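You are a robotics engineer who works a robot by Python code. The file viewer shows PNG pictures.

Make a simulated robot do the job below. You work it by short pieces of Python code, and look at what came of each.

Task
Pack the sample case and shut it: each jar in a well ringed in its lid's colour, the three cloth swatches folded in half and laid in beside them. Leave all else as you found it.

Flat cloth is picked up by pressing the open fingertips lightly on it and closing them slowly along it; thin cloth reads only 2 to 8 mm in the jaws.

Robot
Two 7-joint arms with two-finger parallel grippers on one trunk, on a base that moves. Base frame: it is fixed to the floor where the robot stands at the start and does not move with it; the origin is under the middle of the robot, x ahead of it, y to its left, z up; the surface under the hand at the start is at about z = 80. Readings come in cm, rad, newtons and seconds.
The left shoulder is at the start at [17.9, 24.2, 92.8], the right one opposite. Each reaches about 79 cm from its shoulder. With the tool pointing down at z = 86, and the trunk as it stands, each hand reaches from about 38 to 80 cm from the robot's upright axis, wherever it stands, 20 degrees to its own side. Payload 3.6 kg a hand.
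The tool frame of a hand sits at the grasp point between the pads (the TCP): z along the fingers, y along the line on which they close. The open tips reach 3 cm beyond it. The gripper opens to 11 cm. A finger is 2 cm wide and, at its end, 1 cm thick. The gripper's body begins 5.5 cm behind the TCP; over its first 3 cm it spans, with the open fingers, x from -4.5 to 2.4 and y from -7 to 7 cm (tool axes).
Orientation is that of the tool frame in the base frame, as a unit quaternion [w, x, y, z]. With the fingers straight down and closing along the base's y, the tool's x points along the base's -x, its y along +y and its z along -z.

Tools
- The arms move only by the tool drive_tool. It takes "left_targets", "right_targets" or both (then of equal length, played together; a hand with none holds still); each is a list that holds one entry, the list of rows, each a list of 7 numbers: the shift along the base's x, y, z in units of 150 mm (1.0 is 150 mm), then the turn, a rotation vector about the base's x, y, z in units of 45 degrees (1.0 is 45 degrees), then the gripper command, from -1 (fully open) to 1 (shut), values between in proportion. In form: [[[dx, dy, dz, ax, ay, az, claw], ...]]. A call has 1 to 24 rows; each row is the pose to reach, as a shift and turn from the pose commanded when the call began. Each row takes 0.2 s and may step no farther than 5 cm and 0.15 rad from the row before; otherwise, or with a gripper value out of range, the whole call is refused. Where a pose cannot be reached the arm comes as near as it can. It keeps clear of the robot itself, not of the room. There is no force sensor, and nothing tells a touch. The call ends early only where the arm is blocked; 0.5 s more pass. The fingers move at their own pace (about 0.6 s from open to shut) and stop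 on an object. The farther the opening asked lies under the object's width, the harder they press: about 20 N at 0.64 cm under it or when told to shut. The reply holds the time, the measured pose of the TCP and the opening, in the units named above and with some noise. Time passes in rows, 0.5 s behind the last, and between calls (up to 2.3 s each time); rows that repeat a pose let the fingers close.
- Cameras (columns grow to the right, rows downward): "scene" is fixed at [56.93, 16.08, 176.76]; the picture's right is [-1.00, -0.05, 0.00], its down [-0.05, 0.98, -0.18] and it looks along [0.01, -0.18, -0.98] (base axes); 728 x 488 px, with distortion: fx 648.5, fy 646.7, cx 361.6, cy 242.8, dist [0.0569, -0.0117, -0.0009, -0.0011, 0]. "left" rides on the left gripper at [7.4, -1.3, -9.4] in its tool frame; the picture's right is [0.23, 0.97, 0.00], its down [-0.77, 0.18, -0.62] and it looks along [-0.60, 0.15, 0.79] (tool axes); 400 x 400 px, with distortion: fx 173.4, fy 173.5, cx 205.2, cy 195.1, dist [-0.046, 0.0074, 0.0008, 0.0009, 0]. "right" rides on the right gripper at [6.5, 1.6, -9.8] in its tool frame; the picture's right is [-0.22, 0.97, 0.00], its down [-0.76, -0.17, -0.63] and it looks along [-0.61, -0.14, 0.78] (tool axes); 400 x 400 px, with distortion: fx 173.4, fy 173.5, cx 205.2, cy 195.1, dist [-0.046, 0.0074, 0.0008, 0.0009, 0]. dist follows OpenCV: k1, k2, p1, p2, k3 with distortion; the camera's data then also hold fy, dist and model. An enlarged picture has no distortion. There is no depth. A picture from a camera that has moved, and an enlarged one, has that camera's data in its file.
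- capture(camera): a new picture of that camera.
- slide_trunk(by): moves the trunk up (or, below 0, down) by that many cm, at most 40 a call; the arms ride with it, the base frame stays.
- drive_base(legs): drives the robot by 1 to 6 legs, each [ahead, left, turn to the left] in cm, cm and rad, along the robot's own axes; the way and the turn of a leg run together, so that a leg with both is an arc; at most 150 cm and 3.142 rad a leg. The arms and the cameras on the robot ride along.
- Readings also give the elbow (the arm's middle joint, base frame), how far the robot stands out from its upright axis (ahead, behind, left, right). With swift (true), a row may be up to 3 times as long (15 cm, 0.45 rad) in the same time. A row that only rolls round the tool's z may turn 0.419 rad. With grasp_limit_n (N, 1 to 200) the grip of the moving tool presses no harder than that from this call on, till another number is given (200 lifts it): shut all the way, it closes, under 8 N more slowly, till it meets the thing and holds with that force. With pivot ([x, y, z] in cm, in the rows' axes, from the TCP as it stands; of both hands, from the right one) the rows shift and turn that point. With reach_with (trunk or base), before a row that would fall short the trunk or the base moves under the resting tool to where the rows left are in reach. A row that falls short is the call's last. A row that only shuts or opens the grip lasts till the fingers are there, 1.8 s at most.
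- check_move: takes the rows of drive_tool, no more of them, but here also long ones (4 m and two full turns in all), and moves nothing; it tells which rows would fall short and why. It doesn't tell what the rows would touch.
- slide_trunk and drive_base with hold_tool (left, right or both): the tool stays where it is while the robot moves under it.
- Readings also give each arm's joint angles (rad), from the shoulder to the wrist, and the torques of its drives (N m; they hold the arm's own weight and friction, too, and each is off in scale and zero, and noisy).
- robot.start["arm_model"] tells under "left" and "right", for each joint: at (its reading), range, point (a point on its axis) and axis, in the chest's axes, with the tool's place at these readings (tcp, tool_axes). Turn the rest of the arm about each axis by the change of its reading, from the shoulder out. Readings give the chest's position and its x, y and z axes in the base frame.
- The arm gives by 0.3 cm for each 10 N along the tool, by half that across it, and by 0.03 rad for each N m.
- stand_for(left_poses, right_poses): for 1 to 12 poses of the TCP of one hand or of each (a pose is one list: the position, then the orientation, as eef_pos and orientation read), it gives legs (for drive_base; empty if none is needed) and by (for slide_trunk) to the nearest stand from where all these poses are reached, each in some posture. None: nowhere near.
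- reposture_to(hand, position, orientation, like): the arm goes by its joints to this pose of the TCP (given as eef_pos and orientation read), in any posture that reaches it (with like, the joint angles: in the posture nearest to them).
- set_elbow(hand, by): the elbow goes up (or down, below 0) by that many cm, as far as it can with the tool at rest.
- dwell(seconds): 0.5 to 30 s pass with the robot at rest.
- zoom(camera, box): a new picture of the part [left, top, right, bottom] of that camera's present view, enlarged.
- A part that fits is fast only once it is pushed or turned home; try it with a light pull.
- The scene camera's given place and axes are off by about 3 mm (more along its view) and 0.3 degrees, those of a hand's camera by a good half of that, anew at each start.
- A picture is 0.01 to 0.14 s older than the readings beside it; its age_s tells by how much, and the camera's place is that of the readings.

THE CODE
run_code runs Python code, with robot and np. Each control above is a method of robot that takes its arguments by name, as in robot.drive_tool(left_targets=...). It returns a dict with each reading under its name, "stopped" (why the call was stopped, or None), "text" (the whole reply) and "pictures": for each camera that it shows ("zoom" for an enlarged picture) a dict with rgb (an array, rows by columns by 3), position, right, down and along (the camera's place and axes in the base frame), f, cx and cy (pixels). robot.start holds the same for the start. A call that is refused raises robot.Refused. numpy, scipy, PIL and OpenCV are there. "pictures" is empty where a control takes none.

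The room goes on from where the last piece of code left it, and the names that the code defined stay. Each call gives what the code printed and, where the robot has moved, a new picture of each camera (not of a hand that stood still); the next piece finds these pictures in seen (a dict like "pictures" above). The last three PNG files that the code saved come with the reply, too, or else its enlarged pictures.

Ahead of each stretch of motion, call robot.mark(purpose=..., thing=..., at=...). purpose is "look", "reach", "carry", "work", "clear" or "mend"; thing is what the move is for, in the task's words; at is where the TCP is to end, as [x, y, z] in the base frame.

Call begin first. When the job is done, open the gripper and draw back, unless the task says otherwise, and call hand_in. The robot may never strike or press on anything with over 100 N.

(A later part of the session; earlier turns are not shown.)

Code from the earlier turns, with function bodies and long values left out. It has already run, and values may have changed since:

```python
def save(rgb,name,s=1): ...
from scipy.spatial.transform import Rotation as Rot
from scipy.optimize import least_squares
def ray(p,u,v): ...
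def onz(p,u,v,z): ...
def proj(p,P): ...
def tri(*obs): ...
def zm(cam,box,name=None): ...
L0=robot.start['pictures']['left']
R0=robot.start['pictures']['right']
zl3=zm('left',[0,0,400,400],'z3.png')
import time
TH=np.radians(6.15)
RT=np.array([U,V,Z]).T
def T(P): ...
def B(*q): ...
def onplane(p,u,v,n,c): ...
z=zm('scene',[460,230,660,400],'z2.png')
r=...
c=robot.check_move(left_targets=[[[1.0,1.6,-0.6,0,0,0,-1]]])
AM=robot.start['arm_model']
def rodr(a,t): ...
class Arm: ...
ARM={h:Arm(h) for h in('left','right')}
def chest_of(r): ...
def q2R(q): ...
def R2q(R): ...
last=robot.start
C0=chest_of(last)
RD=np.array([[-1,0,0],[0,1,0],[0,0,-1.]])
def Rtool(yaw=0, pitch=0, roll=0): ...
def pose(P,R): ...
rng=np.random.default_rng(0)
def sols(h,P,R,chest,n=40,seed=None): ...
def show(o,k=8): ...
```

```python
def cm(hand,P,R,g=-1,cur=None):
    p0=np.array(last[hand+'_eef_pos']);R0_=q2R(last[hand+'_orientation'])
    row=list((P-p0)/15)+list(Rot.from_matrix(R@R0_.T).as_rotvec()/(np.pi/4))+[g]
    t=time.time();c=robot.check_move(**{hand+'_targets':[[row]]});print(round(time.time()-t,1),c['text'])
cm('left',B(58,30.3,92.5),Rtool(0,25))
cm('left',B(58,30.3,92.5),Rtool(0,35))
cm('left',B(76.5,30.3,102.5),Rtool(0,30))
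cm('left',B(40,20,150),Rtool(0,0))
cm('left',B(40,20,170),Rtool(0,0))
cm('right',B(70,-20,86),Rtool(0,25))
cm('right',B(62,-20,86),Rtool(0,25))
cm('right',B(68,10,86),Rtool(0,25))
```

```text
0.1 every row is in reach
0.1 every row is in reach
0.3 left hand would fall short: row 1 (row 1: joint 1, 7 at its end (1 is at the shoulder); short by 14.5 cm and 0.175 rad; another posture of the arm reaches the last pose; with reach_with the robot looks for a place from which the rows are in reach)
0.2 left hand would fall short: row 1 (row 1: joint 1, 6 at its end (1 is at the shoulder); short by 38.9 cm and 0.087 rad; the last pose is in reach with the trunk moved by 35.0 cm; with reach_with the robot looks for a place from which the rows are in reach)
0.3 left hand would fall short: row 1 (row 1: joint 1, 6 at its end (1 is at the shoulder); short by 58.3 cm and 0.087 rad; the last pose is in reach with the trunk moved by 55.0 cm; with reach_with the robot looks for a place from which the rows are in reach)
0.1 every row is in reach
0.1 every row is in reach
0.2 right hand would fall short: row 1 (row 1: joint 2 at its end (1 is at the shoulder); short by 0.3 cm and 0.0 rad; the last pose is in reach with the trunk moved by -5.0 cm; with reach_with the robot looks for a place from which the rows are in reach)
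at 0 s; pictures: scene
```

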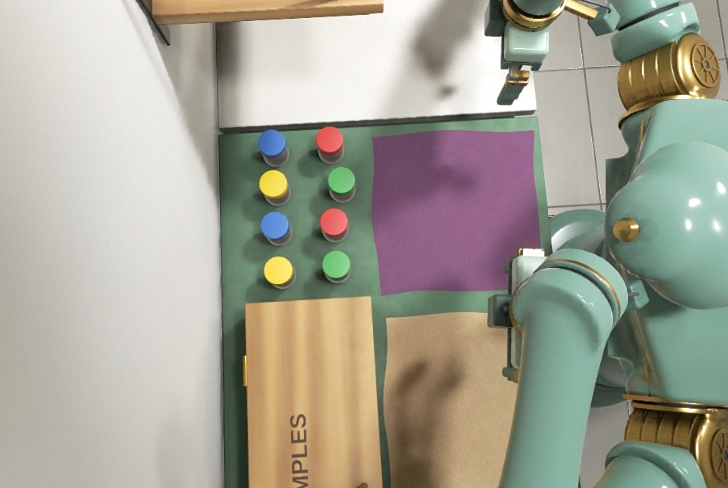

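```python
def chest_h(ub,vb,head,xc,zc,pitch):
    # base at (ub,vb) in table frame, heading (deg) relative to the table
    Rz=Rot.from_euler('z',head,degrees=True).as_matrix()
    return B(np.array([ub,vb,0])+Rz@np.array([xc,0,zc])),RT@Rz@Rot.from_euler('y',pitch,degrees=True).as_matrix()
def sweep(h,P,R,chest,seed,step=0.06,n=60):
    # follow the self-motion through the solution nearest the seed; returns list of (q,pts)
    A=ARM[h];q,e,pts=A.ik(P,R,seed,chest,it=150)
    if e>0.1: return []
    out=[(q,pts)]
    for sg in(1,-1):
        qq=q.copy();prev=None
        for k in range(n):
            J=A.jac(qq,chest)[3];nv=np.linalg.svd(J)[2][-1]
            if prev is None: nv=nv*sg
            elif nv@prev<0: nv=-nv
            prev=nv;qn=qq+step*nv
            if (qn<A.rng[:,0]+.03).any() or (qn>A.rng[:,1]-.03).any():break
            qq,e,pts=A.ik(P,R,qn,chest,it=10,lam=.3)
            if e>0.1:break
            out=out+[(qq,pts)] if sg==1 else [(qq,pts)]+out
    return out
def marg(h,q): r=ARM[h].rng; return min((q-r[:,0]).min(),(r[:,1]-q).min())
def best(h,P,R,chest,seed):
    s=sweep(h,P,R,chest,seed)
    if not s: return 'none'
    q,pts=max(s,key=lambda x:marg(h,x[0]));ev=[T(x[1][3])[1] for x in s]
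    return f'm={marg(h,q):.2f} q={q} elb={T(pts[3])} ev=[{min(ev):.0f},{max(ev):.0f}]'
qL=np.array(last['left_joint angles']);qR=np.array(last['right_joint angles'])
for nm,ch in [('now',(0.3,0,-6.15,15.9,93.6,26.6)),('left12',(0.3,12,0,15.9,93.6,26.6)),('left20',(0.3,20,0,15.9,93.6,26.6)),('left12 up',(3,12,0,10,104,16)),('left12 up2',(8,12,0,3,113,5)),('left18 up2',(8,18,0,3,113,5))]:
    c=chest_h(*ch);print(nm)
    for P,R in [(B(58,30.3,92.5),Rtool(0,25)),(B(76,30.3,102.5),Rtool(0,25)),(B(76,30.3,102.5),Rtool(0,32))]:
        print('   ',best('left',P,R,c,qL))
```

```text
now
    m=0.10 q=[ 2.86  1.3  -1.9   2.1  -2.12  1.95 -2.9 ] elb=[ 31.58  50.49 100.11] ev=[50,51]
    none
    none
left12
    m=0.45 q=[ 2.51  0.8  -1.55  2.03 -2.17  1.95 -2.55] elb=[ 39.17  56.47 103.64] ev=[54,56]
    none
    m=0.03 q=[ 2.76  0.34 -2.06  1.05 -1.66  1.53 -2.97] elb=[ 41.51  44.25 111.73] ev=[43,44]
left20
    m=0.54 q=[ 2.41  0.55 -1.44  1.94 -2.29  2.08 -2.46] elb=[ 44.    57.91 103.38] ev=[56,58]
    none
    m=0.10 q=[ 2.75  0.14 -2.09  0.93 -1.58  1.53 -2.9 ] elb=[ 42.47  45.96 112.14] ev=[43,47]
left12 up
    m=0.46 q=[ 2.46  0.72 -2.1   2.05 -2.03  1.35 -2.21] elb=[ 36.29  54.85 116.66] ev=[49,57]
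    none
    m=0.22 q=[ 2.46  0.34 -2.21  1.15 -1.57  1.21 -2.78] elb=[ 40.66  44.39 119.24] ev=[42,47]
left12 up2
    m=0.52 q=[ 1.95  0.72 -2.03  1.99 -2.3   1.32 -2.13] elb=[ 37.43  54.78 118.76] ev=[49,56]
    m=0.14 q=[ 2.04  0.28 -2.18  0.97 -1.56  1.22 -2.87] elb=[ 41.92  42.54 122.84] ev=[40,44]
    m=0.36 q=[ 2.08  0.34 -2.2   1.14 -1.67  1.06 -2.65] elb=[ 41.16  44.4  123.65] ev=[41,47]
left18 up2
    m=0.56 q=[ 1.92  0.54 -1.99  1.93 -2.3   1.37 -2.04] elb=[ 40.37  55.99 118.98] ev=[48,58]
    m=0.19 q=[ 2.01  0.15 -2.14  0.88 -1.59  1.26 -2.82] elb=[ 42.75  44.29 122.19] ev=[42,46]
    m=0.41 q=[ 2.03  0.22 -2.13  1.07 -1.74  1.13 -2.59] elb=[ 42.3   46.48 122.82] ev=[43,48]
at 0 s; pictures: none, as the robot has not moved
```

```python
import re
def need(W,Rt):
    P=np.array(W)+19*Rt[:,2]
    p0=np.array(last['left_eef_pos']);R0_=q2R(last['left_orientation'])
    row=list((P-p0)/15)+list(Rot.from_matrix(Rt@R0_.T).as_rotvec()/(np.pi/4))+[-1]
    t=robot.check_move(left_targets=[[row]])['text']
    if 'every row' in t or 'another posture' in t: return 0
    m=re.search(r'trunk moved by (-?[\d.]+)',t)
    return float(m.group(1)) if m else None
Rq=Rot.from_euler('y',-90,degrees=True).as_matrix()@Rot.from_euler('z',150,degrees=True).as_matrix()@RD
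t0=time.time()
for x in (45,55,60,64,68,72,76):
    out=[]
    for z in np.arange(100,175,3.):
        out.append((int(z),need([x,30,z],Rq)))
    print(x,' '.join(f'{z}:{"-" if n is None else int(n)}' for z,n in out))
print(time.time()-t0)
```

```text
45 100:0 103:0 106:0 109:0 112:0 115:0 118:0 121:0 124:0 127:0 130:0 133:0 136:0 139:0 142:0 145:0 148:10 151:15 154:20 157:25 160:30 163:30 166:35 169:40 172:45
55 100:0 103:0 106:0 109:0 112:0 115:0 118:0 121:0 124:0 127:0 130:0 133:0 136:0 139:0 142:15 145:10 148:15 151:20 154:25 157:30 160:35 163:40 166:55 169:60 172:50
60 100:0 103:0 106:0 109:0 112:0 115:0 118:0 121:0 124:0 127:0 130:0 133:0 136:5 139:10 142:15 145:20 148:30 151:35 154:40 157:45 160:50 163:55 166:60 169:60 172:65
64 100:0 103:0 106:0 109:0 112:0 115:0 118:0 121:0 124:0 127:0 130:0 133:5 136:15 139:15 142:15 145:30 148:30 151:30 154:30 157:30 160:30 163:30 166:30 169:30 172:30
68 100:0 103:0 106:0 109:0 112:0 115:0 118:0 121:0 124:0 127:5 130:- 133:15 136:15 139:30 142:30 145:15 148:15 151:30 154:30 157:30 160:30 163:30 166:30 169:30 172:30
72 100:0 103:0 106:0 109:0 112:0 115:0 118:0 121:- 124:- 127:15 130:15 133:- 136:- 139:15 142:15 145:15 148:30 151:30 154:30 157:30 160:30 163:30 166:30 169:30 172:30
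76 100:0 103:0 106:0 109:-5 112:- 115:- 118:- 121:- 124:- 127:- 130:- 133:- 136:15 139:15 142:30 145:30 148:15 151:15 154:30 157:30 160:30 163:30 166:30 169:30 172:30
75.6593611240387
at 0 s; pictures: scene
```

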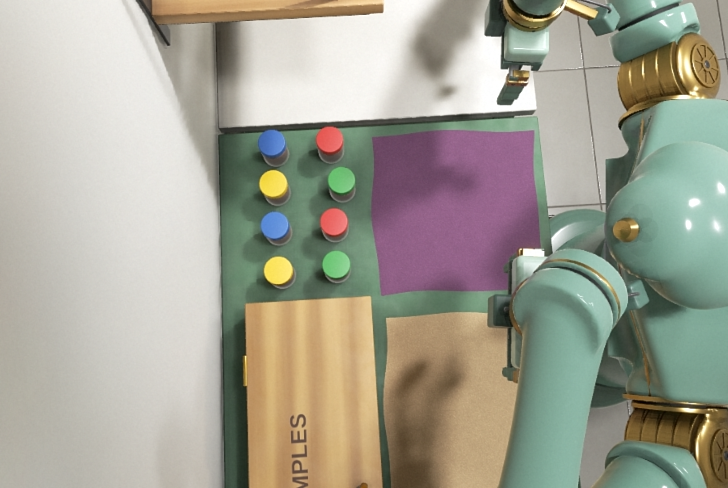

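```python
def need(W,Rt,raw=False):
    P=np.array(W)+19*Rt[:,2]
    p0=np.array(last['left_eef_pos']);R0_=q2R(last['left_orientation'])
    row=list((P-p0)/15)+list(Rot.from_matrix(Rt@R0_.T).as_rotvec()/(np.pi/4))+[-1]
    t=robot.check_move(left_targets=[[row]])['text']
    if raw: return t
    if 'every row' in t or 'another posture' in t: return 0
    if 'base' in t: return 99
    m=re.search(r'trunk moved by (-?[\d.]+)',t)
    return float(m.group(1)) if m else 99
print(need([68,30,160],Rq,True))
t0=time.time()
bd={}
for h in (0,10,20,30,40):
    pts=[]
    for x in (45,52,58,62):
        lo,hi=110,185
        for k in range(8):
            m=(lo+hi)/2
            if need([x,30,m],Rq)<=h: lo=m
            else: hi=m
        pts.append((x,round(lo,1)))
    pts=np.array(pts);f=least_squares(lambda c:np.hypot(pts[:,0]-c[0],pts[:,1]-c[1])-59.8,[15,100])
    print(h,pts.tolist(),f.x,f.fun)
print(time.time()-t0)
```

```text
left hand would fall short: row 1 (row 1: joint 1 at its end (1 is at the shoulder); short by 39.2 cm and 1.396 rad; no clear posture reaches the last pose from here; it does with the base 20.0 cm ahead and 0.0 to the left and the trunk moved by 30.0; with reach_with the robot looks for a place from which the rows are in reach)
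0 [[45.0, 146.0], [52.0, 142.2], [58.0, 137.5], [62.0, 133.7]] [18.94 92.25] [-0.06  0.1  -0.02 -0.03]
10 [[45.0, 148.7], [52.0, 142.8], [58.0, 137.5], [62.0, 138.1]] [19.1  94.01] [ 0.71 -0.95 -1.45  1.72]
20 [[45.0, 155.7], [52.0, 152.2], [58.0, 148.1], [62.0, 141.6]] [ 16.82 103.51] [-0.48  0.27  0.9  -0.7 ]
30 [[45.0, 163.0], [52.0, 155.4], [58.0, 153.4], [62.0, 144.9]] [ 12.03 112.8 ] [ 0.26 -1.38  1.53 -0.41]
40 [[45.0, 170.9], [52.0, 161.9], [58.0, 159.2], [62.0, 148.4]] [  8.  123.6] [ 0.25 -1.46  1.58 -0.38]
53.70242500305176
at 0 s; pictures: scene
```

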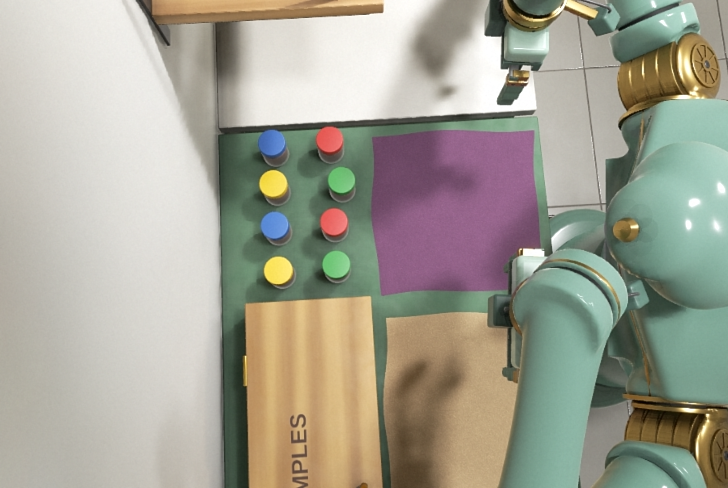

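```python
def trunk(h):
    pitch=np.interp(h,[0,20,30,40],[26.6,20.5,16.2,11.1]);zs=np.interp(h,[0,20,30,40],[92.8,104,113,123])
    return 35.4*np.sin(np.radians(pitch)),zs+1.92*np.sin(np.radians(pitch)),pitch
def ev(h,P,R,c,seed,vmax=53):
    s=sweep(h,P,R,c,seed,step=.1,n=35)
    if not s: return '   none    '
    ok=[x for x in s if T(x[1][3])[1]<=vmax]
    if not ok: return '   wall    '
    m=max(marg(h,x[0]) for x in ok);return f'{m:.2f}/{max(T(x[1][3])[1] for x in s):4.0f}  '
sL=np.array([2.4,.5,-2.1,1.5,-1.8,1.3,-2.6]);sL9=sL+[0,0,0,0,0,0,1.3]
t0=time.time()
print('               Lhandle     Lopen25     Lopen30   | Rhandle     Ropen28  |  Rjar far   Rjar near    Rwell far |  L3pick     R3pick      Lplace     Rplace     L1pick     R1pick')
for h in (20,30,38):
  for ub,vb,hd in [(4,8,0),(5,12,8),(5,8,15),(5,12,20),(5,6,30),(10,10,10)]:
    c=chest_h(ub,vb,hd,*trunk(h))
    print(h,f'{ub:2d} {vb:2d} {hd:2d}  ',ev('left',B(58,30.3,92.5),Rtool(0,15),c,sL),ev('left',B(76,30.3,102.5),Rtool(0,25),c,sL),ev('left',B(76,30.3,102.5),Rtool(0,30),c,sL),
      ev('right',B(58,30.3,92.5),Rtool(0,15),c,sL),ev('right',B(76,30.3,102.5),Rtool(0,28),c,sL),
      ev('right',B(70,-22,86),Rtool(0,25),c,sL),ev('right',B(61,-22,86),Rtool(0,25),c,sL),ev('right',B(69,27,86),Rtool(0,25),c,sL),
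      ev('left',B(42,54,83),Rtool(90,0,10),c,sL9),ev('right',B(42,34,83),Rtool(-90,0,15),c,sL9),ev('left',B(70,54,86),Rtool(90,30,10),c,sL9),ev('right',B(70,34,86),Rtool(-90,30,15),c,sL9),
      ev('left',B(42,-2,83),Rtool(90,0,0),c,sL9),ev('right',B(42,-22,83),Rtool(-90,0,10),c,sL9))
print(time.time()-t0)
```

```text
Lhandle     Lopen25     Lopen30   | Rhandle     Ropen28  |  Rjar far   Rjar near    Rwell far |  L3pick     R3pick      Lplace     Rplace     L1pick     R1pick
20  4  8  0   0.27/  55   0.12/  46   0.25/  48      none        none     0.42/ -35   0.43/ -41      none        wall        none        wall        none     0.30/  26   0.05/ -45  
20  5 12  8   0.39/  56   0.10/  46   0.24/  48   0.26/   6      none     0.28/ -36   0.29/ -39   0.33/   6      wall     0.25/   7      wall     0.23/   7      none        none    
20  5  8 15   0.52/  54      none     0.05/  43   0.32/   6      none     0.31/ -39   0.21/ -38   0.41/   5      wall     0.29/   7      wall     0.31/   7      none        none    
20  5 12 20   0.54/  54      none        none     0.60/   9   0.47/   8   0.41/ -27   0.25/ -23   0.64/   5      wall     0.53/  13      wall     0.58/   8      none        none    
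20  5  6 30   0.29/  50      none        none     0.68/   7   0.58/   6   0.44/ -23   0.12/ -26   0.60/   4      wall     0.59/  13   0.54/  51   0.57/   7      none        none    
20 10 10 10   0.25/  57   0.24/  49   0.37/  50   0.24/   5   0.08/   7   0.34/ -39   0.10/ -39   0.35/   5      wall     0.17/   7      wall     0.26/   6      none        none    
30  4  8  0   0.38/  55   0.22/  46   0.35/  47      none        none     0.48/ -33   0.49/ -38      none        wall        none        wall        none     0.32/  27   0.22/ -42  
30  5 12  8   0.44/  56   0.17/  45   0.33/  47   0.24/   6      none     0.41/ -34   0.47/ -38   0.26/   6      wall     0.27/   7      wall     0.13/   7      none     0.18/ -36  
30  5  8 15   0.57/  53      none     0.11/  42   0.30/   7      none     0.49/ -37   0.35/ -42   0.34/   5      wall     0.30/   7   0.13/  56   0.21/   8      none     0.06/ -35  
30  5 12 20   0.57/  53      none        none     0.57/   9   0.45/   8   0.31/ -35   0.37/ -31   0.56/   6      wall     0.51/  14   0.06/  57   0.51/   8      none     0.14/ -29  
30  5  6 30   0.34/  48      none        none     0.64/   8   0.58/   7   0.55/ -31   0.23/ -31   0.56/   5      wall     0.56/  13      none     0.53/   8      none        none    
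30 10 10 10   0.37/  57   0.35/  49   0.47/  50   0.24/   6   0.05/   7   0.51/ -38   0.24/ -42   0.31/   6      wall     0.21/   6      wall     0.20/   6      none        none    
38  4  8  0   0.59/  53   0.23/  44   0.39/  45      none        none     0.47/ -30   0.45/ -36      none        wall        none     0.26/  54      none     0.31/  27   0.45/ -39  
38  5 12  8   0.64/  54   0.14/  43   0.33/  45   0.19/   6      none     0.47/ -30   0.42/ -35   0.03/   7      wall     0.25/   6      wall        none        none     0.39/ -41  
38  5  8 15   0.56/  51      none     0.03/  38   0.24/   7      none     0.57/ -33   0.29/ -39   0.14/   7      wall     0.27/   7   0.63/  49      none        none     0.28/ -40  
38  5 12 20   0.53/  51      none        none     0.51/   9   0.36/  10   0.50/ -32   0.36/ -35   0.50/   7      wall     0.49/  12   0.46/  49   0.41/   9      none     0.33/ -31  
38  5  6 30   0.30/  45      none        none     0.58/   9   0.49/   8   0.51/ -35   0.19/ -35   0.54/   6      wall     0.52/  12      none     0.49/   8      none     0.21/ -35  
38 10 10 10   0.45/  55   0.37/  47   0.50/  48   0.21/   6      none     0.49/ -35   0.20/ -40   0.21/   5      wall     0.21/   6      wall     0.05/   6   0.07/  27   0.21/ -40  
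7.1319191455841064
at 0 s; pictures: none, as the robot has not moved
```

```python
def upd(r,quiet=False):
    global last
    last={**last,**{k:v for k,v in r.items() if k not in('pictures',)}}
    if r.get('stopped'): print('STOPPED:',r['stopped'])
    for k in r:
        if 'short' in k or 'blocked' in k: print(k,r[k])
    if not quiet: status()
    return r
def status():
    for h in('left','right'):
        R=RT.T@q2R(last[h+'_orientation'])
        print(h,'tcp',T(last[h+'_eef_pos']),'z',R[:,2],'x',R[:,0],'w',last[h+'_gripper_width'],'elb',T(last[h+'_elbow']),'q',np.array(last[h+'_joint angles']))
    b=last['robot x, y, heading'];c=chest_of(last)
    print('t',last['t'],'base',T([b[0],b[1],0])[:2],'head',round(np.degrees(b[2]-TH),1),'chest',T(c[0]),'pitch',round(np.degrees(np.arcsin(-c[1][2,0])),1),'trunk',last['trunk travel left (down, up)'],'out',last['stands out'])
robot.mark(purpose='reach',thing='handle of the sample case lid',at=B(58.3,30.3,92).tolist())
r=upd(robot.slide_trunk(by=30,hold_tool='both'));print(r['text'])
```

```text
left tcp [ 40.82   6.07 102.48] z [-0.01 -0.01 -1.  ] x [-0.99  0.11  0.01] w 10.99 elb [ 37.55  34.76 124.98] q [ 1.75  0.57 -1.72  2.02 -2.09  1.73 -2.23]
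right tcp [ 37.05 -30.04  96.11] z [-0.01  0.01 -1.  ] x [-0.99  0.11  0.01] w 10.99 elb [ 18.79 -51.72 120.78] q [ 1.55  1.03 -1.71  2.08 -2.24  1.67 -2.57]
t 5.0 base [0.3  0.07] head -6.2 chest [  3.83  -0.42 123.67] pitch 6.1 trunk [-35.0, 41.3] out [46.0, 28.0, 45.0, 56.0]
t: 5.0
left_eef_pos: [39.93, 10.41, 102.48]
left_orientation: [-0.003, 0.001, 1.0, -0.005]
left_gripper_width: 10.99
left_joint angles: [1.749, 0.571, -1.717, 2.021, -2.086, 1.73, -2.229]
left_joint torques: [13.73, 1.11, 7.51, 0.43, 0.05, 0.03, 0.08]
left_elbow: [33.61, 38.58, 124.98]
right_eef_pos: [40.06, -25.9, 96.11]
right_orientation: [-0.005, 0.001, 1.0, 0.002]
right_gripper_width: 10.99
right_joint angles: [1.555, 1.028, -1.71, 2.08, -2.239, 1.667, -2.573]
right_joint torques: [13.1, 0.76, 9.33, 0.82, 0.11, -0.02, -0.01]
right_elbow: [24.22, -49.41, 120.78]
trunk travel left (down, up): [-35.0, 41.3]
robot x, y, heading: [0.29, 0.1, -0.0]
stands out: [46.0, 28.0, 45.0, 56.0]
chest position: [3.85, -0.01, 123.67]
chest axes: [[0.9943, 0.0, -0.1066], [0.0, 1.0, 0.0001], [0.1066, -0.0001, 0.9943]]
at 5 s; pictures: scene
```

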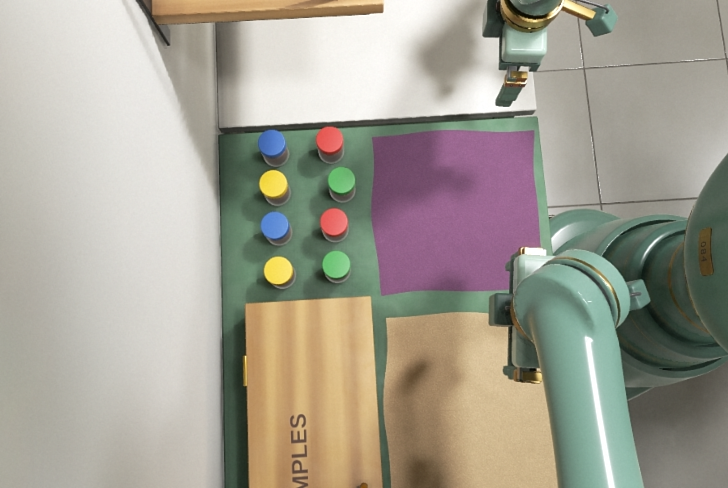

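```python
zs10=zm('scene',[520,170,728,420],'z1.png')
S1=seen['scene']
for z in (0,20,30,40,60,80):
    print(z,'table edge ray',T(onz(S1,548,215,z)),'column front',T(onz(S1,565,290,z)),'base right',T(onz(S1,585,209,z)))
def trunk(h):
    pitch=max(0,26.6-0.683*h);return 35.4*np.sin(np.radians(pitch)),93.64+h,pitch
print('               Lhandle     Lopen25     Lopen30   | Rhandle     Ropen28  |  Rjar far   Rjar near    Rwell far |  L3pick     R3pick      Lplace     Rplace     L1pick     R1pick')
for h in (22,30):
  for ub,vb,hd in [(6,0,-6),(6,4,-6),(6,8,-6),(6,8,0),(10,4,0),(10,8,0),(8,4,15),(8,8,20),(8,4,25),(12,4,25),(12,8,15)]:
    c=chest_h(ub,vb,hd,*trunk(h))
    print(h,f'{ub:2d} {vb:2d} {hd:2d}  ',ev('left',B(58,30.3,92.5),Rtool(0,15),c,sL),ev('left',B(76,30.3,102.5),Rtool(0,25),c,sL),ev('left',B(76,30.3,102.5),Rtool(0,30),c,sL),
      ev('right',B(58,30.3,92.5),Rtool(0,15),c,sL),ev('right',B(76,30.3,102.5),Rtool(0,28),c,sL),
      ev('right',B(70,-22,86),Rtool(0,25),c,sL),ev('right',B(61,-22,86),Rtool(0,25),c,sL),ev('right',B(69,27,86),Rtool(0,25),c,sL),
      ev('left',B(42,54,83),Rtool(90,0,10),c,sL9),ev('right',B(42,34,83),Rtool(-90,0,15),c,sL9),ev('left',B(70,54,86),Rtool(90,30,10),c,sL9),ev('right',B(70,34,86),Rtool(-90,30,15),c,sL9),
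      ev('left',B(42,-2,83),Rtool(90,0,0),c,sL9),ev('right',B(42,-22,83),Rtool(-90,0,10),c,sL9))
```

```text
0 table edge ray [  4.42 -27.21   0.  ] column front [ 2.03 -6.08  0.  ] base right [ -5.94 -28.35  -0.  ]
20 table edge ray [ 10.52 -23.01  20.  ] column front [ 8.4  -4.27 20.  ] base right [  1.34 -24.02  20.  ]
30 table edge ray [ 13.57 -20.91  30.  ] column front [11.58 -3.37 30.  ] base right [  4.97 -21.86  30.  ]
40 table edge ray [ 16.62 -18.81  40.  ] column front [14.77 -2.47 40.  ] base right [  8.61 -19.69  40.  ]
60 table edge ray [ 22.72 -14.61  60.  ] column front [21.14 -0.66 60.  ] base right [ 15.88 -15.37  60.  ]
80 table edge ray [ 28.82 -10.42  80.  ] column front [27.51  1.15 80.  ] base right [ 23.15 -11.04  80.  ]
               Lhandle     Lopen25     Lopen30   | Rhandle     Ropen28  |  Rjar far   Rjar near    Rwell far |  L3pick     R3pick      Lplace     Rplace     L1pick     R1pick
22  6  0 -6   0.43/  51   0.12/  42   0.25/  44      none        none     0.55/ -33   0.48/ -38      none     0.60/  54      none     0.84/  50      none     0.52/  27   0.32/ -46  
22  6  4 -6   0.46/  53   0.22/  45   0.34/  46      none        none     0.50/ -32   0.49/ -37      none        wall        none     0.35/  54      none     0.54/  27   0.33/ -44  
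22  6  8 -6   0.27/  55   0.31/  47   0.42/  48      none        none     0.42/ -30   0.53/ -36      none        wall        none        wall        none     0.43/  27   0.36/ -41  
22  6  8  0   0.47/  54   0.22/  45   0.37/  47      none        none     0.47/ -33   0.47/ -37      none        wall        none        wall        none     0.32/  27   0.28/ -41  
22 10  4  0   0.39/  54   0.30/  47   0.41/  48      none        none     0.54/ -36   0.35/ -41      none        wall        none     0.11/  56      none     0.41/  27   0.11/ -45  
22 10  8  0   0.26/  56   0.38/  49   0.48/  50      none        none     0.55/ -35   0.38/ -40      none        wall        none        wall        none     0.30/  27   0.15/ -43  
22  8  4 15   0.51/  51      none     0.09/  41   0.11/   3      none     0.48/ -39   0.25/ -44   0.08/   3      wall     0.14/   3   0.80/  51      none     0.17/  27      none    
22  8  8 20   0.54/  52      none        none     0.41/   8   0.19/   9   0.51/ -37   0.31/ -37   0.45/   5      wall     0.38/  10   0.76/  53   0.34/   8      none     0.06/ -36  
22  8  4 25   0.42/  49      none        none     0.41/   7   0.11/   9   0.42/ -41   0.23/ -37   0.45/   5      wall     0.37/   9   0.34/  43   0.34/   7      none        none    
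22 12  4 25   0.51/  51      none     0.06/  40   0.40/   8   0.33/   6   0.40/ -39   0.10/ -40   0.46/   5      wall     0.32/  10   0.79/  51   0.37/   7      none        none    
22 12  8 15   0.51/  55   0.22/  45   0.38/  47   0.28/   6   0.12/   7   0.43/ -38   0.22/ -41   0.34/   5      wall     0.24/   7      wall     0.23/   7   0.05/  27      none    
30  6  0 -6   0.50/  49   0.10/  40   0.26/  41      none        none     0.42/ -30   0.48/ -35      none        wall        none     0.71/  45      none     0.55/  27   0.60/ -42  
30  6  4 -6   0.57/  51   0.21/  42   0.36/  44      none        none     0.34/ -28   0.50/ -34      none        wall        none     0.87/  50      none     0.51/  27   0.61/ -41  
30  6  8 -6   0.57/  53   0.29/  44   0.43/  46      none        none     0.22/ -26   0.55/ -32      none        wall        none     0.55/  54      none     0.40/  27   0.64/ -38  
30  6  8  0   0.60/  52   0.15/  42   0.33/  43      none        none     0.39/ -28   0.49/ -34      none        wall        none     0.79/  52      none     0.30/  26   0.56/ -38  
30 10  4  0   0.55/  52   0.30/  44   0.43/  45      none        none     0.57/ -32   0.32/ -37      none        wall        none     0.77/  52      none     0.40/  27   0.39/ -43  
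30 10  8  0   0.52/  54   0.38/  46   0.50/  47      none        none     0.55/ -31   0.35/ -36      none        wall        none     0.12/  55      none     0.30/  27   0.43/ -39  
30  8  4 15   0.47/  48      none        none        none        none     0.51/ -35   0.19/ -40      none        wall     0.06/   2      none        none     0.16/  25   0.29/ -45  
30  8  8 20   0.49/  48      none        none     0.33/   8      none     0.52/ -34   0.20/ -39   0.24/   6      wall     0.34/   9      none        none        none     0.31/ -38  
30  8  4 25   0.34/  45      none        none     0.31/   7      none     0.42/ -36   0.09/ -41   0.15/   6   0.07/  55   0.31/   8      none        none        none     0.23/ -39  
30 12  4 25   0.47/  48      none        none     0.33/   8      none     0.27/ -38      none     0.33/   5      wall     0.28/   8      none     0.11/   7   0.04/  25   0.14/ -43  
30 12  8 15   0.61/  52   0.13/  41   0.32/  43   0.22/   6      none     0.43/ -35   0.10/ -40   0.17/   6      wall     0.22/   6   0.76/  52      none     0.07/  26   0.24/ -42
at 5 s; pictures: z1.png
```

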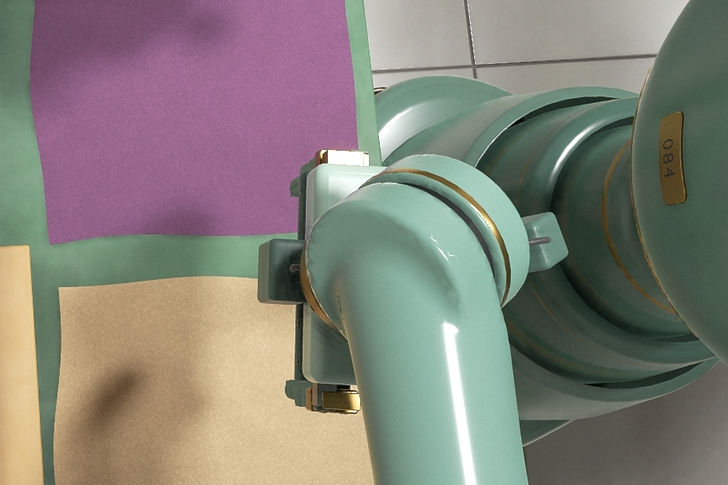

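```python
zl9=zm('left',[130,0,280,60],'z1.png')
zr4=zm('right',[160,0,310,80],'z2.png')
zl10=zm('left',[0,0,400,400],'z3.png')
```

```text
at 5 s; pictures: z1.png, z2.png, z3.png
```

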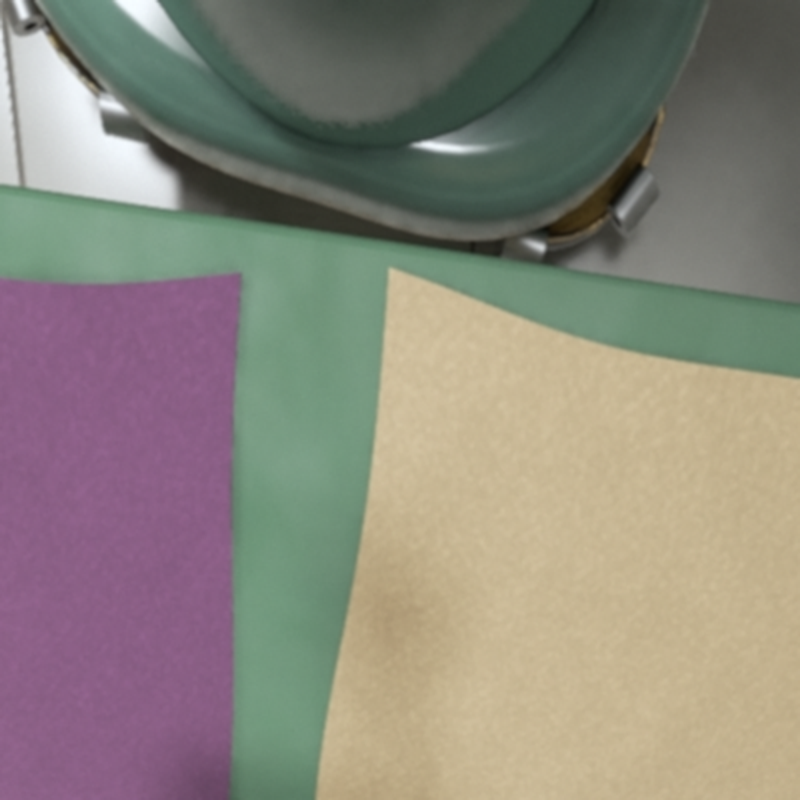

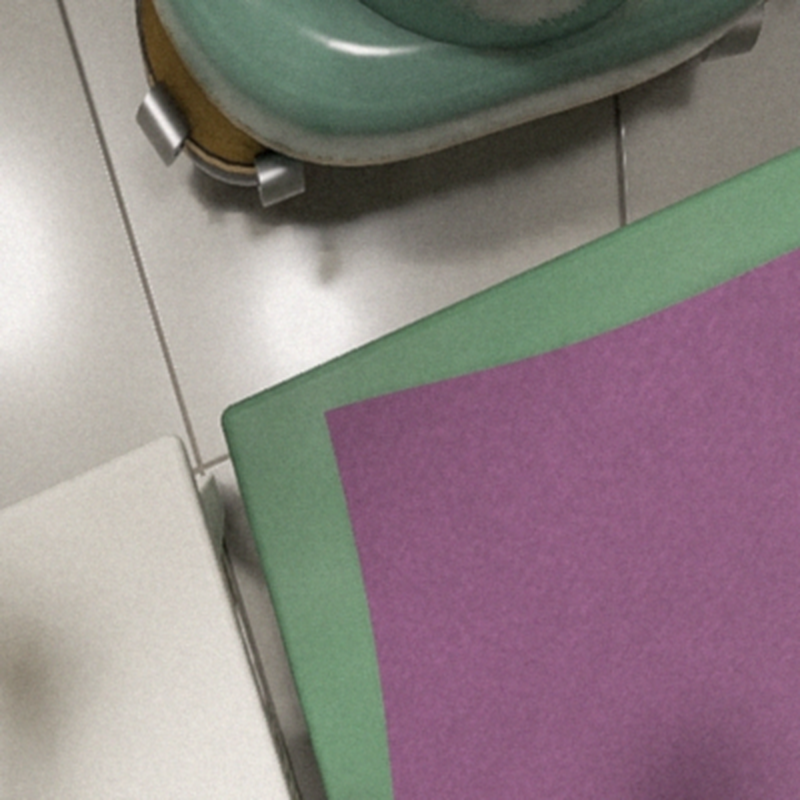

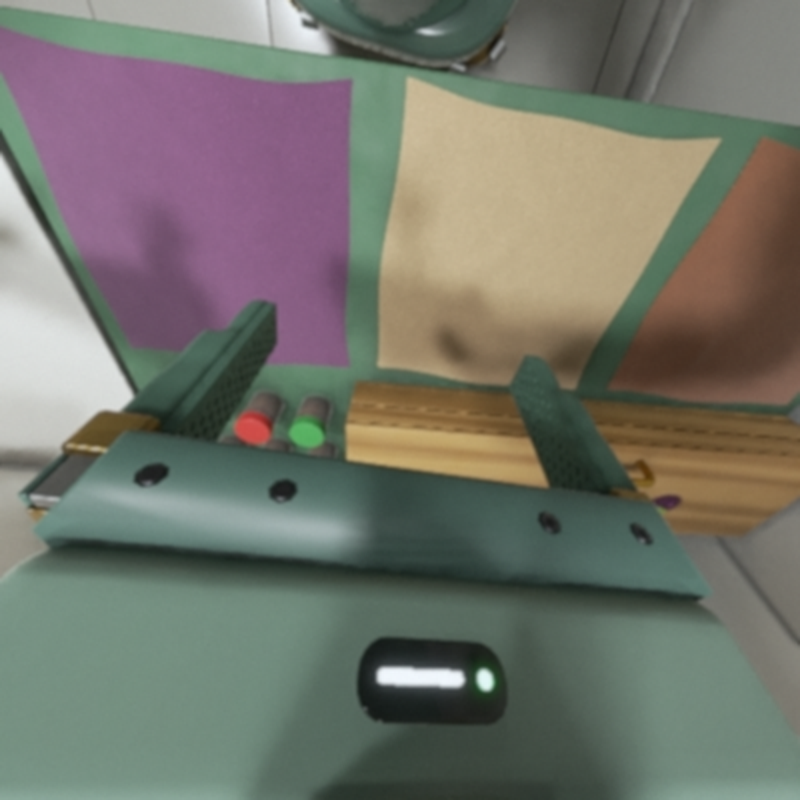

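```python
L1=robot.capture(camera='left')['pictures']['left'];R1=robot.capture(camera='right')['pictures']['right']
save(np.vstack([np.hstack([L0['rgb'],L1['rgb']]),np.hstack([R0['rgb'],R1['rgb']])]),'z1.png',1.5)
for p in (zl3,zl10,L0,L1): print({a:b for a,b in p.items() if a!='rgb'})
for z in (5,15,25):
    print(z,[onz(zl9,u/2,v/2,z)[:2] for u,v in [(200,160),(330,205),(470,240),(530,250),(640,205),(700,30)]])
    print(z,[onz(zr4,u/2,v/2,z)[:2] for u,v in [(160,130),(280,190),(360,165),(500,130),(650,78)]])
```

```text
{'position': array([ 32.62,   9.13, 112.11]), 'right': array([-0.23,  0.97, -0.  ]), 'down': array([0.77, 0.19, 0.61]), 'along': array([ 0.6 ,  0.14, -0.79]), 'f': 160.6, 'cx': 206.1, 'cy': 195.9, 'age_s': 0.017}
{'position': array([ 32.5 ,   9.01, 112.09]), 'right': array([-0.22,  0.97, -0.  ]), 'down': array([0.77, 0.18, 0.61]), 'along': array([ 0.6 ,  0.14, -0.79]), 'f': 160.6, 'cx': 206.1, 'cy': 195.9, 'age_s': 0.016}
{'position': array([ 32.62,   9.13, 112.11]), 'right': array([-0.23,  0.97, -0.  ]), 'down': array([0.77, 0.19, 0.61]), 'along': array([ 0.6 ,  0.14, -0.79]), 'f': 173.4, 'cx': 205.2, 'cy': 195.1, 'fy': 173.5, 'dist': array([-0.05,  0.01,  0.  ,  0.  ,  0.  ]), 'model': 'radial', 'age_s': 0.017}
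{'position': array([ 32.5 ,   9.01, 112.09]), 'right': array([-0.22,  0.97, -0.  ]), 'down': array([0.77, 0.18, 0.61]), 'along': array([ 0.6 ,  0.14, -0.79]), 'f': 173.4, 'cx': 205.2, 'cy': 195.1, 'fy': 173.5, 'dist': array([-0.05,  0.01,  0.  ,  0.  ,  0.  ]), 'model': 'radial', 'age_s': 0.016}
5 [array([ 18.07, -11.92]), array([18.21, -0.85]), array([17.57, 11.39]), array([16.99, 16.67]), array([12.27, 24.98]), array([ 2.22, 25.87])]
5 [array([ 12.02, -25.  ]), array([ 17.28, -16.52]), array([ 17.35, -10.06]), array([17.94,  0.85]), array([17.78, 12.12])]
15 [array([19.41, -9.97]), array([19.55,  0.07]), array([18.97, 11.17]), array([18.44, 15.96]), array([14.16, 23.49]), array([ 5.05, 24.29])]
15 [array([ 14.06, -24.86]), array([ 18.8 , -17.22]), array([ 18.86, -11.4 ]), array([19.39, -1.57]), array([19.25,  8.58])]
25 [array([20.76, -8.01]), array([20.88,  0.99]), array([20.36, 10.95]), array([19.89, 15.24]), array([16.05, 22.  ]), array([ 7.88, 22.72])]
25 [array([ 16.09, -24.72]), array([ 20.31, -17.92]), array([ 20.37, -12.74]), array([20.84, -3.99]), array([20.72,  5.05])]
at 5 s; pictures: z1.png
```

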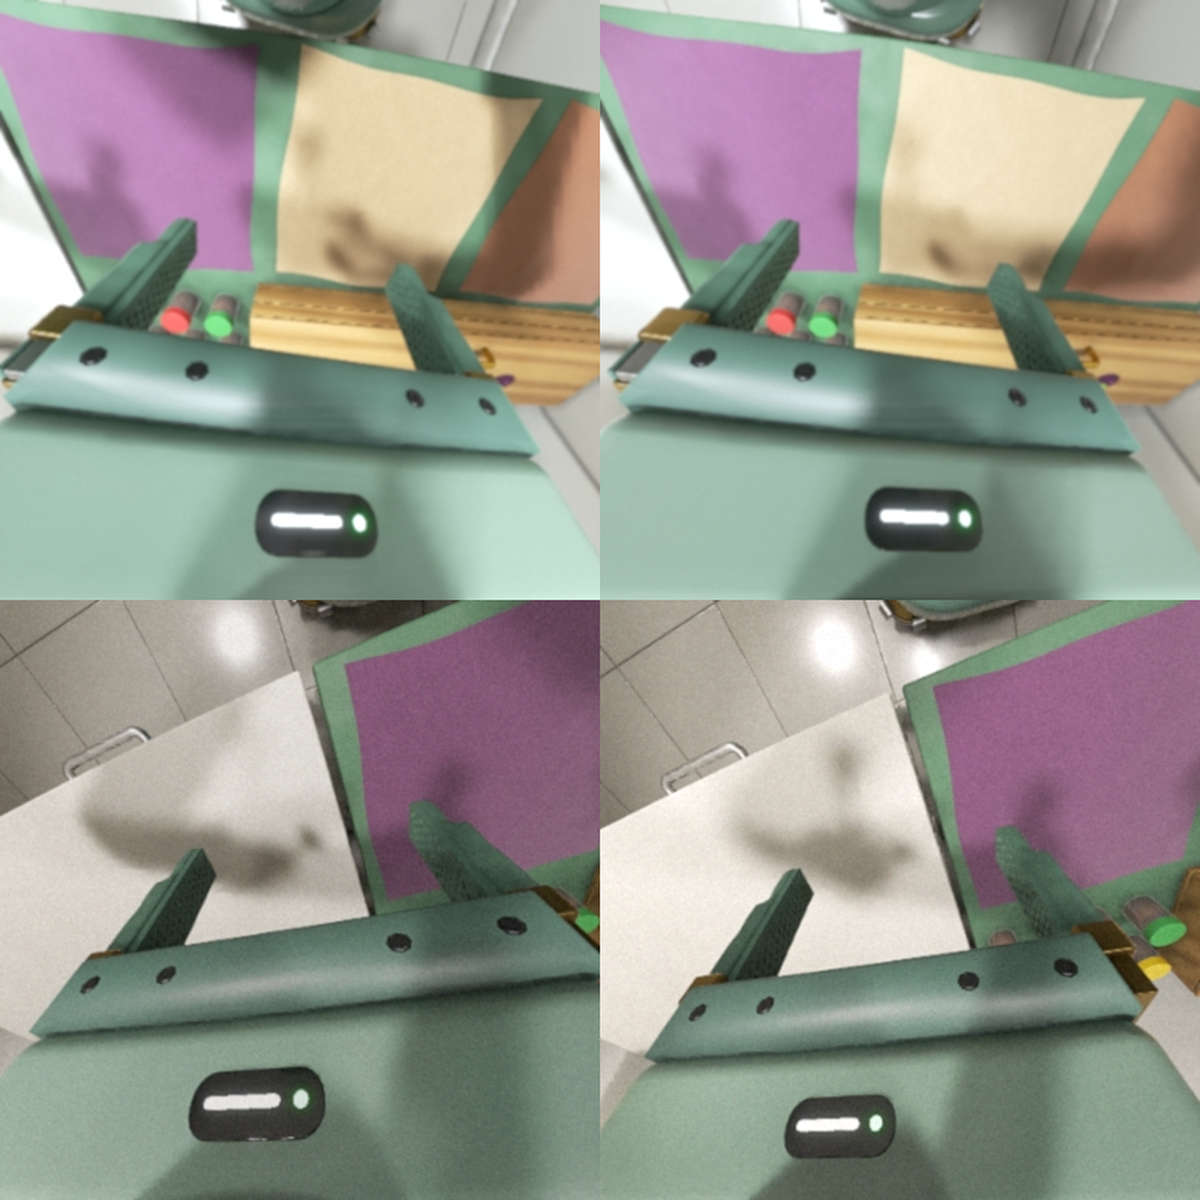

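```python
def camtool(p,h,r):
    R=q2R(r[h+'_orientation']);return (p['position']-np.array(r[h+'_eef_pos']))@R,np.round(p['right']@R,3).tolist(),np.round(p['along']@R,3).tolist()
for nm,p,h,r in [('L0',L0,'left',robot.start),('L1',L1,'left',last),('R0',R0,'right',robot.start),('R1',R1,'right',last)]:
    print(nm,p['position'],camtool(p,h,r),p['f'],p['cx'],p['cy'])
R2=robot.capture(camera='right')['pictures']['right']
save(np.hstack([R0['rgb'],R1['rgb'],R2['rgb']]),'z1.png',1.3)
```

```text
L0 [ 32.62   9.13 112.11] (array([ 7.38, -1.35, -9.5 ]), [0.23, 0.973, -0.004], [-0.6, 0.145, 0.787]) 173.4 205.2 195.1
L1 [ 32.5    9.01 112.09] (array([ 7.48, -1.51, -9.55]), [0.226, 0.974, -0.006], [-0.604, 0.146, 0.784]) 173.4 205.2 195.1
R0 [ 33.69 -24.24 106.12] (array([ 6.5 ,  1.66, -9.84]), [-0.223, 0.975, 0.0], [-0.611, -0.14, 0.779]) 173.4 205.2 195.1
R1 [ 32.6  -23.6  106.02] (array([ 7.56,  2.32, -9.83]), [-0.222, 0.975, -0.002], [-0.604, -0.136, 0.785]) 173.4 205.2 195.1
at 5 s; pictures: z1.png
```

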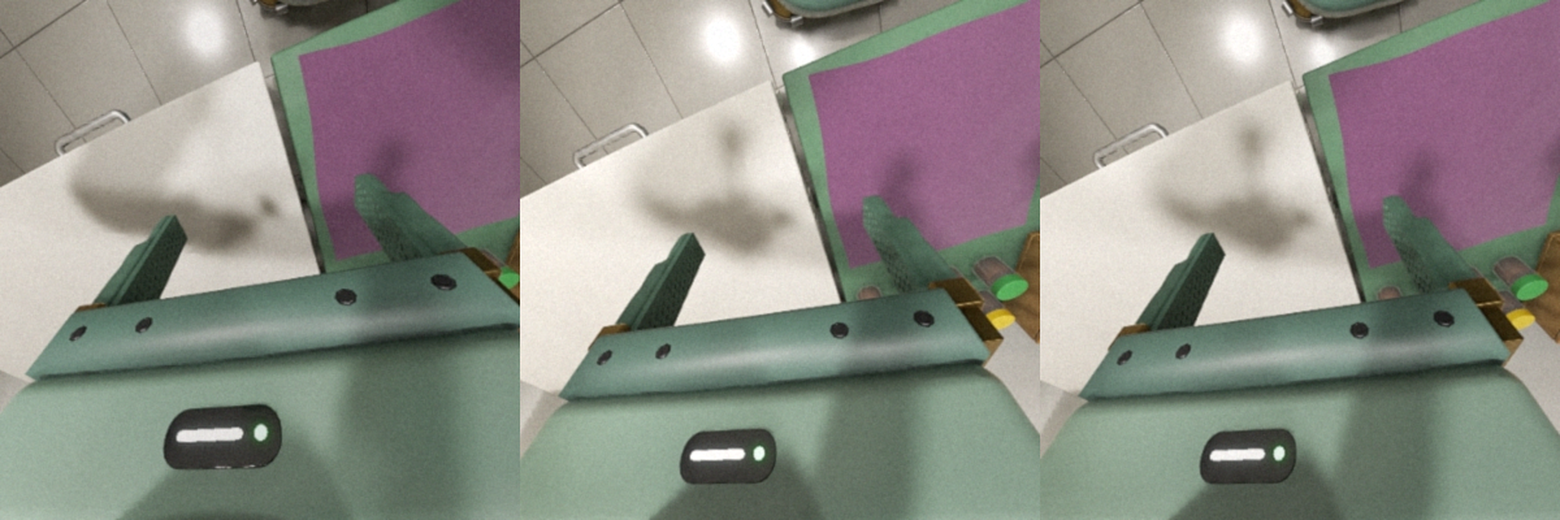

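```python
from scipy.spatial.transform import Slerp
for h in ('left','right'):
    q=np.array(robot.start[h+'_joint angles']);P=np.array(robot.start[h+'_eef_pos']);R=q2R(robot.start[h+'_orientation'])
    for hh in np.linspace(0,30,31):
        q,e,pts=ARM[h].ik(P,R,q,chest_h(.3,.07,-6.15,*trunk(hh)))
    print(h,'model',q,T(pts[3]),'real',np.array(last[h+'_joint angles']),T(last[h+'_elbow']))
cmd={}
def sync(hs=('left','right')):
    for h in hs: cmd[h]=[np.array(last[h+'_eef_pos'],float),q2R(last[h+'_orientation']),cmd[h][2] if h in cmd else -1.0]
sync()
def G(w): return float(np.clip(1-2*w/11.,-1,1))
def dense(start,wps,blend):
    # wps: (P,R,g,speed) ; returns dense P,R,g,speed with rounded corners
    Ps=[start[0]]+[np.array(w[0],float) for w in wps];Rs=[start[1]]+[w[1] for w in wps];gs=[start[2]]+[w[2] for w in wps];n=len(wps)
    s=np.linspace(0,n,n*100+1);P=np.array([np.interp(s,range(n+1),[p[k] for p in Ps]) for k in range(3)]).T
    bl=blend if hasattr(blend,'__len__') else [blend]*(n-1)
    for i in range(1,n):
        a=np.linalg.norm(Ps[i]-Ps[i-1]);b=np.linalg.norm(Ps[i+1]-Ps[i])
        if min(a,b)<1e-3 or bl[i-1]<=0: continue
        fa=min(bl[i-1]/a,.5);fb=min(bl[i-1]/b,.5);i0=int(round(i*100-fa*100));i1=int(round(i*100+fb*100))
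        A_=P[i0].copy();C_=P[i1].copy();t=np.r_[np.linspace(0,.5,i*100-i0+1)[:-1],np.linspace(.5,1,i1-i*100+1)][:,None]
        P[i0:i1+1]=(1-t)**2*A_+2*t*(1-t)*Ps[i]+t**2*C_
    R=Slerp(range(n+1),Rot.from_matrix(np.array(Rs)))(s);g=np.interp(s,range(n+1),gs)
    sp=np.array([wps[min(int(x+1e-9),n-1)][3] for x in s],float)
    return P,R,g,sp
def plan(wd,blend=4,wmax=0.65,acc=45.):
    D={h:dense(cmd[h],w,blend) for h,w in wd.items()}
    ds=0;vm=None
    dt=np.max([np.maximum(np.linalg.norm(np.diff(P,axis=0),axis=1)/sp[:-1],(R[1:]*R[:-1].inv()).magnitude()/wmax) for P,R,g,sp in D.values()],0)
    dl=np.max([np.maximum(np.linalg.norm(np.diff(P,axis=0),axis=1),(R[1:]*R[:-1].inv()).magnitude()*25) for P,R,g,sp in D.values()],0)+1e-6
    v=dl/np.maximum(dt,1e-6);v=np.minimum(v,25)
    w=np.r_[0,np.minimum(v[:-1],v[1:]),0]
    for i in range(len(dl)): w[i+1]=min(w[i+1],np.sqrt(w[i]**2+2*acc*dl[i]))
    for i in range(len(dl)-1,-1,-1): w[i]=min(w[i],np.sqrt(w[i+1]**2+2*acc*dl[i]))
    t=np.r_[0,np.cumsum(dl/np.maximum((w[:-1]+w[1:])/2,1e-3))];N=max(1,int(np.ceil(t[-1]/.2)))
    ts=np.linspace(0,t[-1],N+1)[1:];ts[-1]=t[-1];out={}
    for h,(P,R,g,sp) in D.items():
        Rr=Slerp(t,R)(np.minimum(ts,t[-1]))
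        out[h]=[(np.array([np.interp(x,t,P[:,k]) for k in range(3)]),Rr[i].as_matrix(),float(np.interp(x,t,g))) for i,x in enumerate(ts)]
    return out
def torows(h,seq):
    P0,R0_,_=cmd[h]
    rows=[];prev=np.zeros(3)
    for P,R,g in seq:
        rv=Rot.from_matrix(R@R0_.T).as_rotvec()
        rows.append([float(x) for x in list((P-P0)/15)+list(rv/(np.pi/4))+[np.clip(g,-1,1)]])
    return rows
def predict(pl,chest=None,every=3,q0=None):
    chest=chest or chest_of(last);res={}
    for h,seq in pl.items():
        q=np.array(last[h+'_joint angles']) if q0 is None else np.array(q0[h]);mx=-99;mm=9;me=0
        for i,(P,R,g) in enumerate(seq):
            q,e,pts=ARM[h].ik(P,R,q,chest);mx=max(mx,T(pts[3])[1]);mm=min(mm,marg(h,q));me=max(me,e)
        print(h,len(seq),'rows; elbow vmax %.1f, min margin %.2f, max err %.2f'%(mx,mm,me),'end q',q,'elb',T(pts[3]));res[h]=q
    return res
def check(pl):
    n=len(next(iter(pl.values())));idx=np.unique(np.round(np.linspace(n/24,n,24)).astype(int)-1) if n>24 else range(n)
    t=robot.check_move(**{h+'_targets':[torows(h,[s[i] for i in idx])] for h,s in pl.items()})['text'];print('check:',t);return 'every row' in t
def run(pl,quiet=False,**kw):
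    n=len(next(iter(pl.values())));k=int(np.ceil(n/24));edges=np.round(np.linspace(0,n,k+1)).astype(int)
    for a,b in zip(edges[:-1],edges[1:]):
        r=robot.drive_tool(**{h+'_targets':[torows(h,s[a:b])] for h,s in pl.items()},**kw)
        for h,s in pl.items(): cmd[h]=list(s[b-1])
        upd(r,True)
        if r.get('stopped') or 'short' in r['text']:
            print(r['text']);sync(pl.keys());status();raise RuntimeError('move ended short')
    if not quiet:
        status()
        for h in pl: print(h,'off cmd',T(np.array(last[h+'_eef_pos'])-cmd[h][0]),np.round(Rot.from_matrix(q2R(last[h+'_orientation'])@cmd[h][1].T).as_rotvec(),3).tolist())
    return r
HINGE=np.array([74.05,85.0])
def lidpt(phi,a,h,v):
    # point of the lid: a = cm in front of the hinge, h = cm above the hinge, with the lid opened by phi deg
    c,s=np.cos(np.radians(phi)),np.sin(np.radians(phi));return B(HINGE[0]-a*c+h*s,v,HINGE[1]+a*s+h*c)
# trial of the lid path from the planned stand
c=chest_h(7,6,-6.15,*trunk(30));save_cmd={h:list(v) for h,v in cmd.items()}
cmd['left'][0]=cmd['left'][0]+B(6.7,6,0)
Rg=Rtool(0,30)
wp=[(lidpt(0,15.25,5.5,30.3)-Rg[:,2]*10,Rg,-1,20)]+[(lidpt(f,15.25,5.5,30.3)-Rg[:,2]*1.8,Rg,-1,10) for f in range(0,85,12)]
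for k in (1,2,9): predict(plan({'left':wp[:k]},blend=0),c)
cmd.update(save_cmd)
```

```text
left model [ 1.75  0.57 -1.72  2.03 -2.08  1.73 -2.22] [ 37.73  34.77 125.09] real [ 1.75  0.57 -1.72  2.02 -2.09  1.73 -2.23] [ 37.55  34.76 124.98]
right model [ 1.56  1.03 -1.71  2.09 -2.24  1.66 -2.57] [ 18.79 -51.72 120.84] real [ 1.55  1.03 -1.71  2.08 -2.24  1.67 -2.57] [ 18.79 -51.72 120.78]
left 8 rows; elbow vmax 55.6, min margin 0.16, max err 0.02 end q [ 1.72  1.19 -1.92  2.29 -2.7   1.42 -2.15] elb [ 32.42  55.64 123.01]
left 11 rows; elbow vmax 55.3, min margin 0.11, max err 0.01 end q [ 1.55  1.06 -1.94  2.04 -2.75  1.21 -2.06] elb [ 35.28  53.31 120.2 ]
left 23 rows; elbow vmax 55.3, min margin 0.11, max err 0.02 end q [ 1.71  0.7  -1.78  1.22 -2.15  1.16 -2.7 ] elb [ 42.74  44.46 123.55]
at 5 s; pictures: none, as the robot has not moved
```

```python
def lidwps(v,p0,p1,phi1,a=15.25,h=5.4,d=1.8,g=1,n=10,sp=9):
    out=[]
    for f in np.linspace(0,phi1,n+1):
        Rg=Rtool(0,p0+(p1-p0)*f/phi1);out.append((lidpt(f,a,h,v)-Rg[:,2]*d,Rg,g,sp))
    return out
for ub,vb in [(7,2),(7,4),(7,6)]:
  for p0 in (5,15):
    c=chest_h(ub,vb,-6.15,*trunk(30));save_cmd={h:list(v) for h,v in cmd.items()}
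    cmd['left'][0]=cmd['left'][0]+B(ub-.3,vb,0)
    w=lidwps(30.3,p0,29,80)
    wp=[(w[0][0]+[0,0,7],w[0][1],-1,20)]+w
    print(ub,vb,p0);predict(plan({'left':wp},blend=0),c)
    cmd.update(save_cmd)
```

```text
7 2 5
left 25 rows; elbow vmax 49.1, min margin 0.21, max err 0.02 end q [ 1.68  0.8  -1.72  1.27 -2.17  1.19 -2.79] elb [ 41.02  43.24 123.05]
7 2 15
left 25 rows; elbow vmax 50.7, min margin 0.22, max err 0.02 end q [ 1.69  0.8  -1.73  1.27 -2.16  1.19 -2.78] elb [ 41.04  43.22 123.2 ]
7 4 5
left 24 rows; elbow vmax 50.1, min margin 0.26, max err 0.02 end q [ 1.68  0.77 -1.72  1.28 -2.19  1.21 -2.75] elb [ 41.61  44.35 123.05]
7 4 15
left 24 rows; elbow vmax 51.6, min margin 0.26, max err 0.02 end q [ 1.69  0.77 -1.73  1.28 -2.18  1.2  -2.74] elb [ 41.63  44.33 123.19]
7 6 5
left 24 rows; elbow vmax 51.2, min margin 0.29, max err 0.02 end q [ 1.68  0.73 -1.72  1.28 -2.21  1.23 -2.71] elb [ 42.22  45.37 123.06]
7 6 15
left 24 rows; elbow vmax 52.7, min margin 0.30, max err 0.02 end q [ 1.69  0.73 -1.73  1.28 -2.21  1.22 -2.7 ] elb [ 42.23  45.36 123.19]
at 5 s; pictures: none, as the robot has not moved
```

```python
def base_to(ub,vb,head,**kw):
    b=last['robot x, y, heading'];P=B(ub,vb,0)-np.array([b[0],b[1],0]);dth=np.radians(head)+TH-b[2]
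    c,s=np.cos(b[2]),np.sin(b[2]);d=np.array([c*P[0]+s*P[1],-s*P[0]+c*P[1]])
    if abs(dth)>1e-3:   # a leg with a turn is an arc: find the leg whose arc ends at d
        M=np.array([[np.sin(dth),-(1-np.cos(dth))],[1-np.cos(dth),np.sin(dth)]])/dth;d=np.linalg.solve(M,d)
    else: dth=0.
    r=upd(robot.drive_base(legs=[[float(d[0]),float(d[1]),float(dth)]],**kw));sync();return r
robot.mark(purpose='reach',thing='handle of the sample case lid',at=lidpt(0,15.25,7.2,30.3).tolist())
r=base_to(7,3,-6.15)
La=r['pictures'].get('left');Ra=r['pictures'].get('right')
w=lidwps(30.3,12,29,80)
pl=plan({'left':[(w[0][0]+B(-1,0,7),w[0][1],-1,20)]})
predict(pl)
if check(pl): r=run(pl)
```

```text
left tcp [ 47.52   8.88 102.58] z [-0.01 -0.01 -1.  ] x [-0.99  0.11  0.01] w 10.99 elb [ 44.29  37.66 125.1 ] q [ 1.75  0.57 -1.72  2.02 -2.08  1.73 -2.23]
right tcp [ 43.83 -27.17  96.22] z [-0.01  0.   -1.  ] x [-0.99  0.11  0.01] w 10.99 elb [ 25.62 -48.83 120.88] q [ 1.56  1.03 -1.71  2.08 -2.24  1.67 -2.57]
t 6.5 base [6.89 2.55] head -6.0 chest [ 10.57   2.38 123.66] pitch 6.1 trunk [-35.0, 41.3] out [46.0, 30.0, 45.0, 56.0]
left 9 rows; elbow vmax 51.0, min margin 0.41, max err 0.01 end q [ 1.74  1.11 -1.84  1.93 -2.22  1.47 -2.6 ] elb [ 34.19  51.04 123.76]
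check: every row is in reach
left tcp [57.45 30.41 99.15] z [ 0.21  0.   -0.98] x [-0.98 -0.   -0.21] w 10.99 elb [ 34.17  51.13 123.81] q [ 1.75  1.11 -1.84  1.93 -2.22  1.48 -2.59]
right tcp [ 43.84 -27.15  96.23] z [-0.01  0.   -1.  ] x [-0.99  0.11  0.01] w 10.99 elb [ 25.62 -48.83 120.88] q [ 1.56  1.03 -1.71  2.08 -2.24  1.67 -2.57]
t 8.6 base [6.88 2.54] head -6.0 chest [ 10.61   2.43 123.65] pitch 6.1 trunk [-35.0, 41.3] out [51.0, 30.0, 58.0, 56.0]
left off cmd [ 0.02  0.11 -0.01] [0.003, -0.001, 0.002]
at 9 s; pictures: scene, right, left
```

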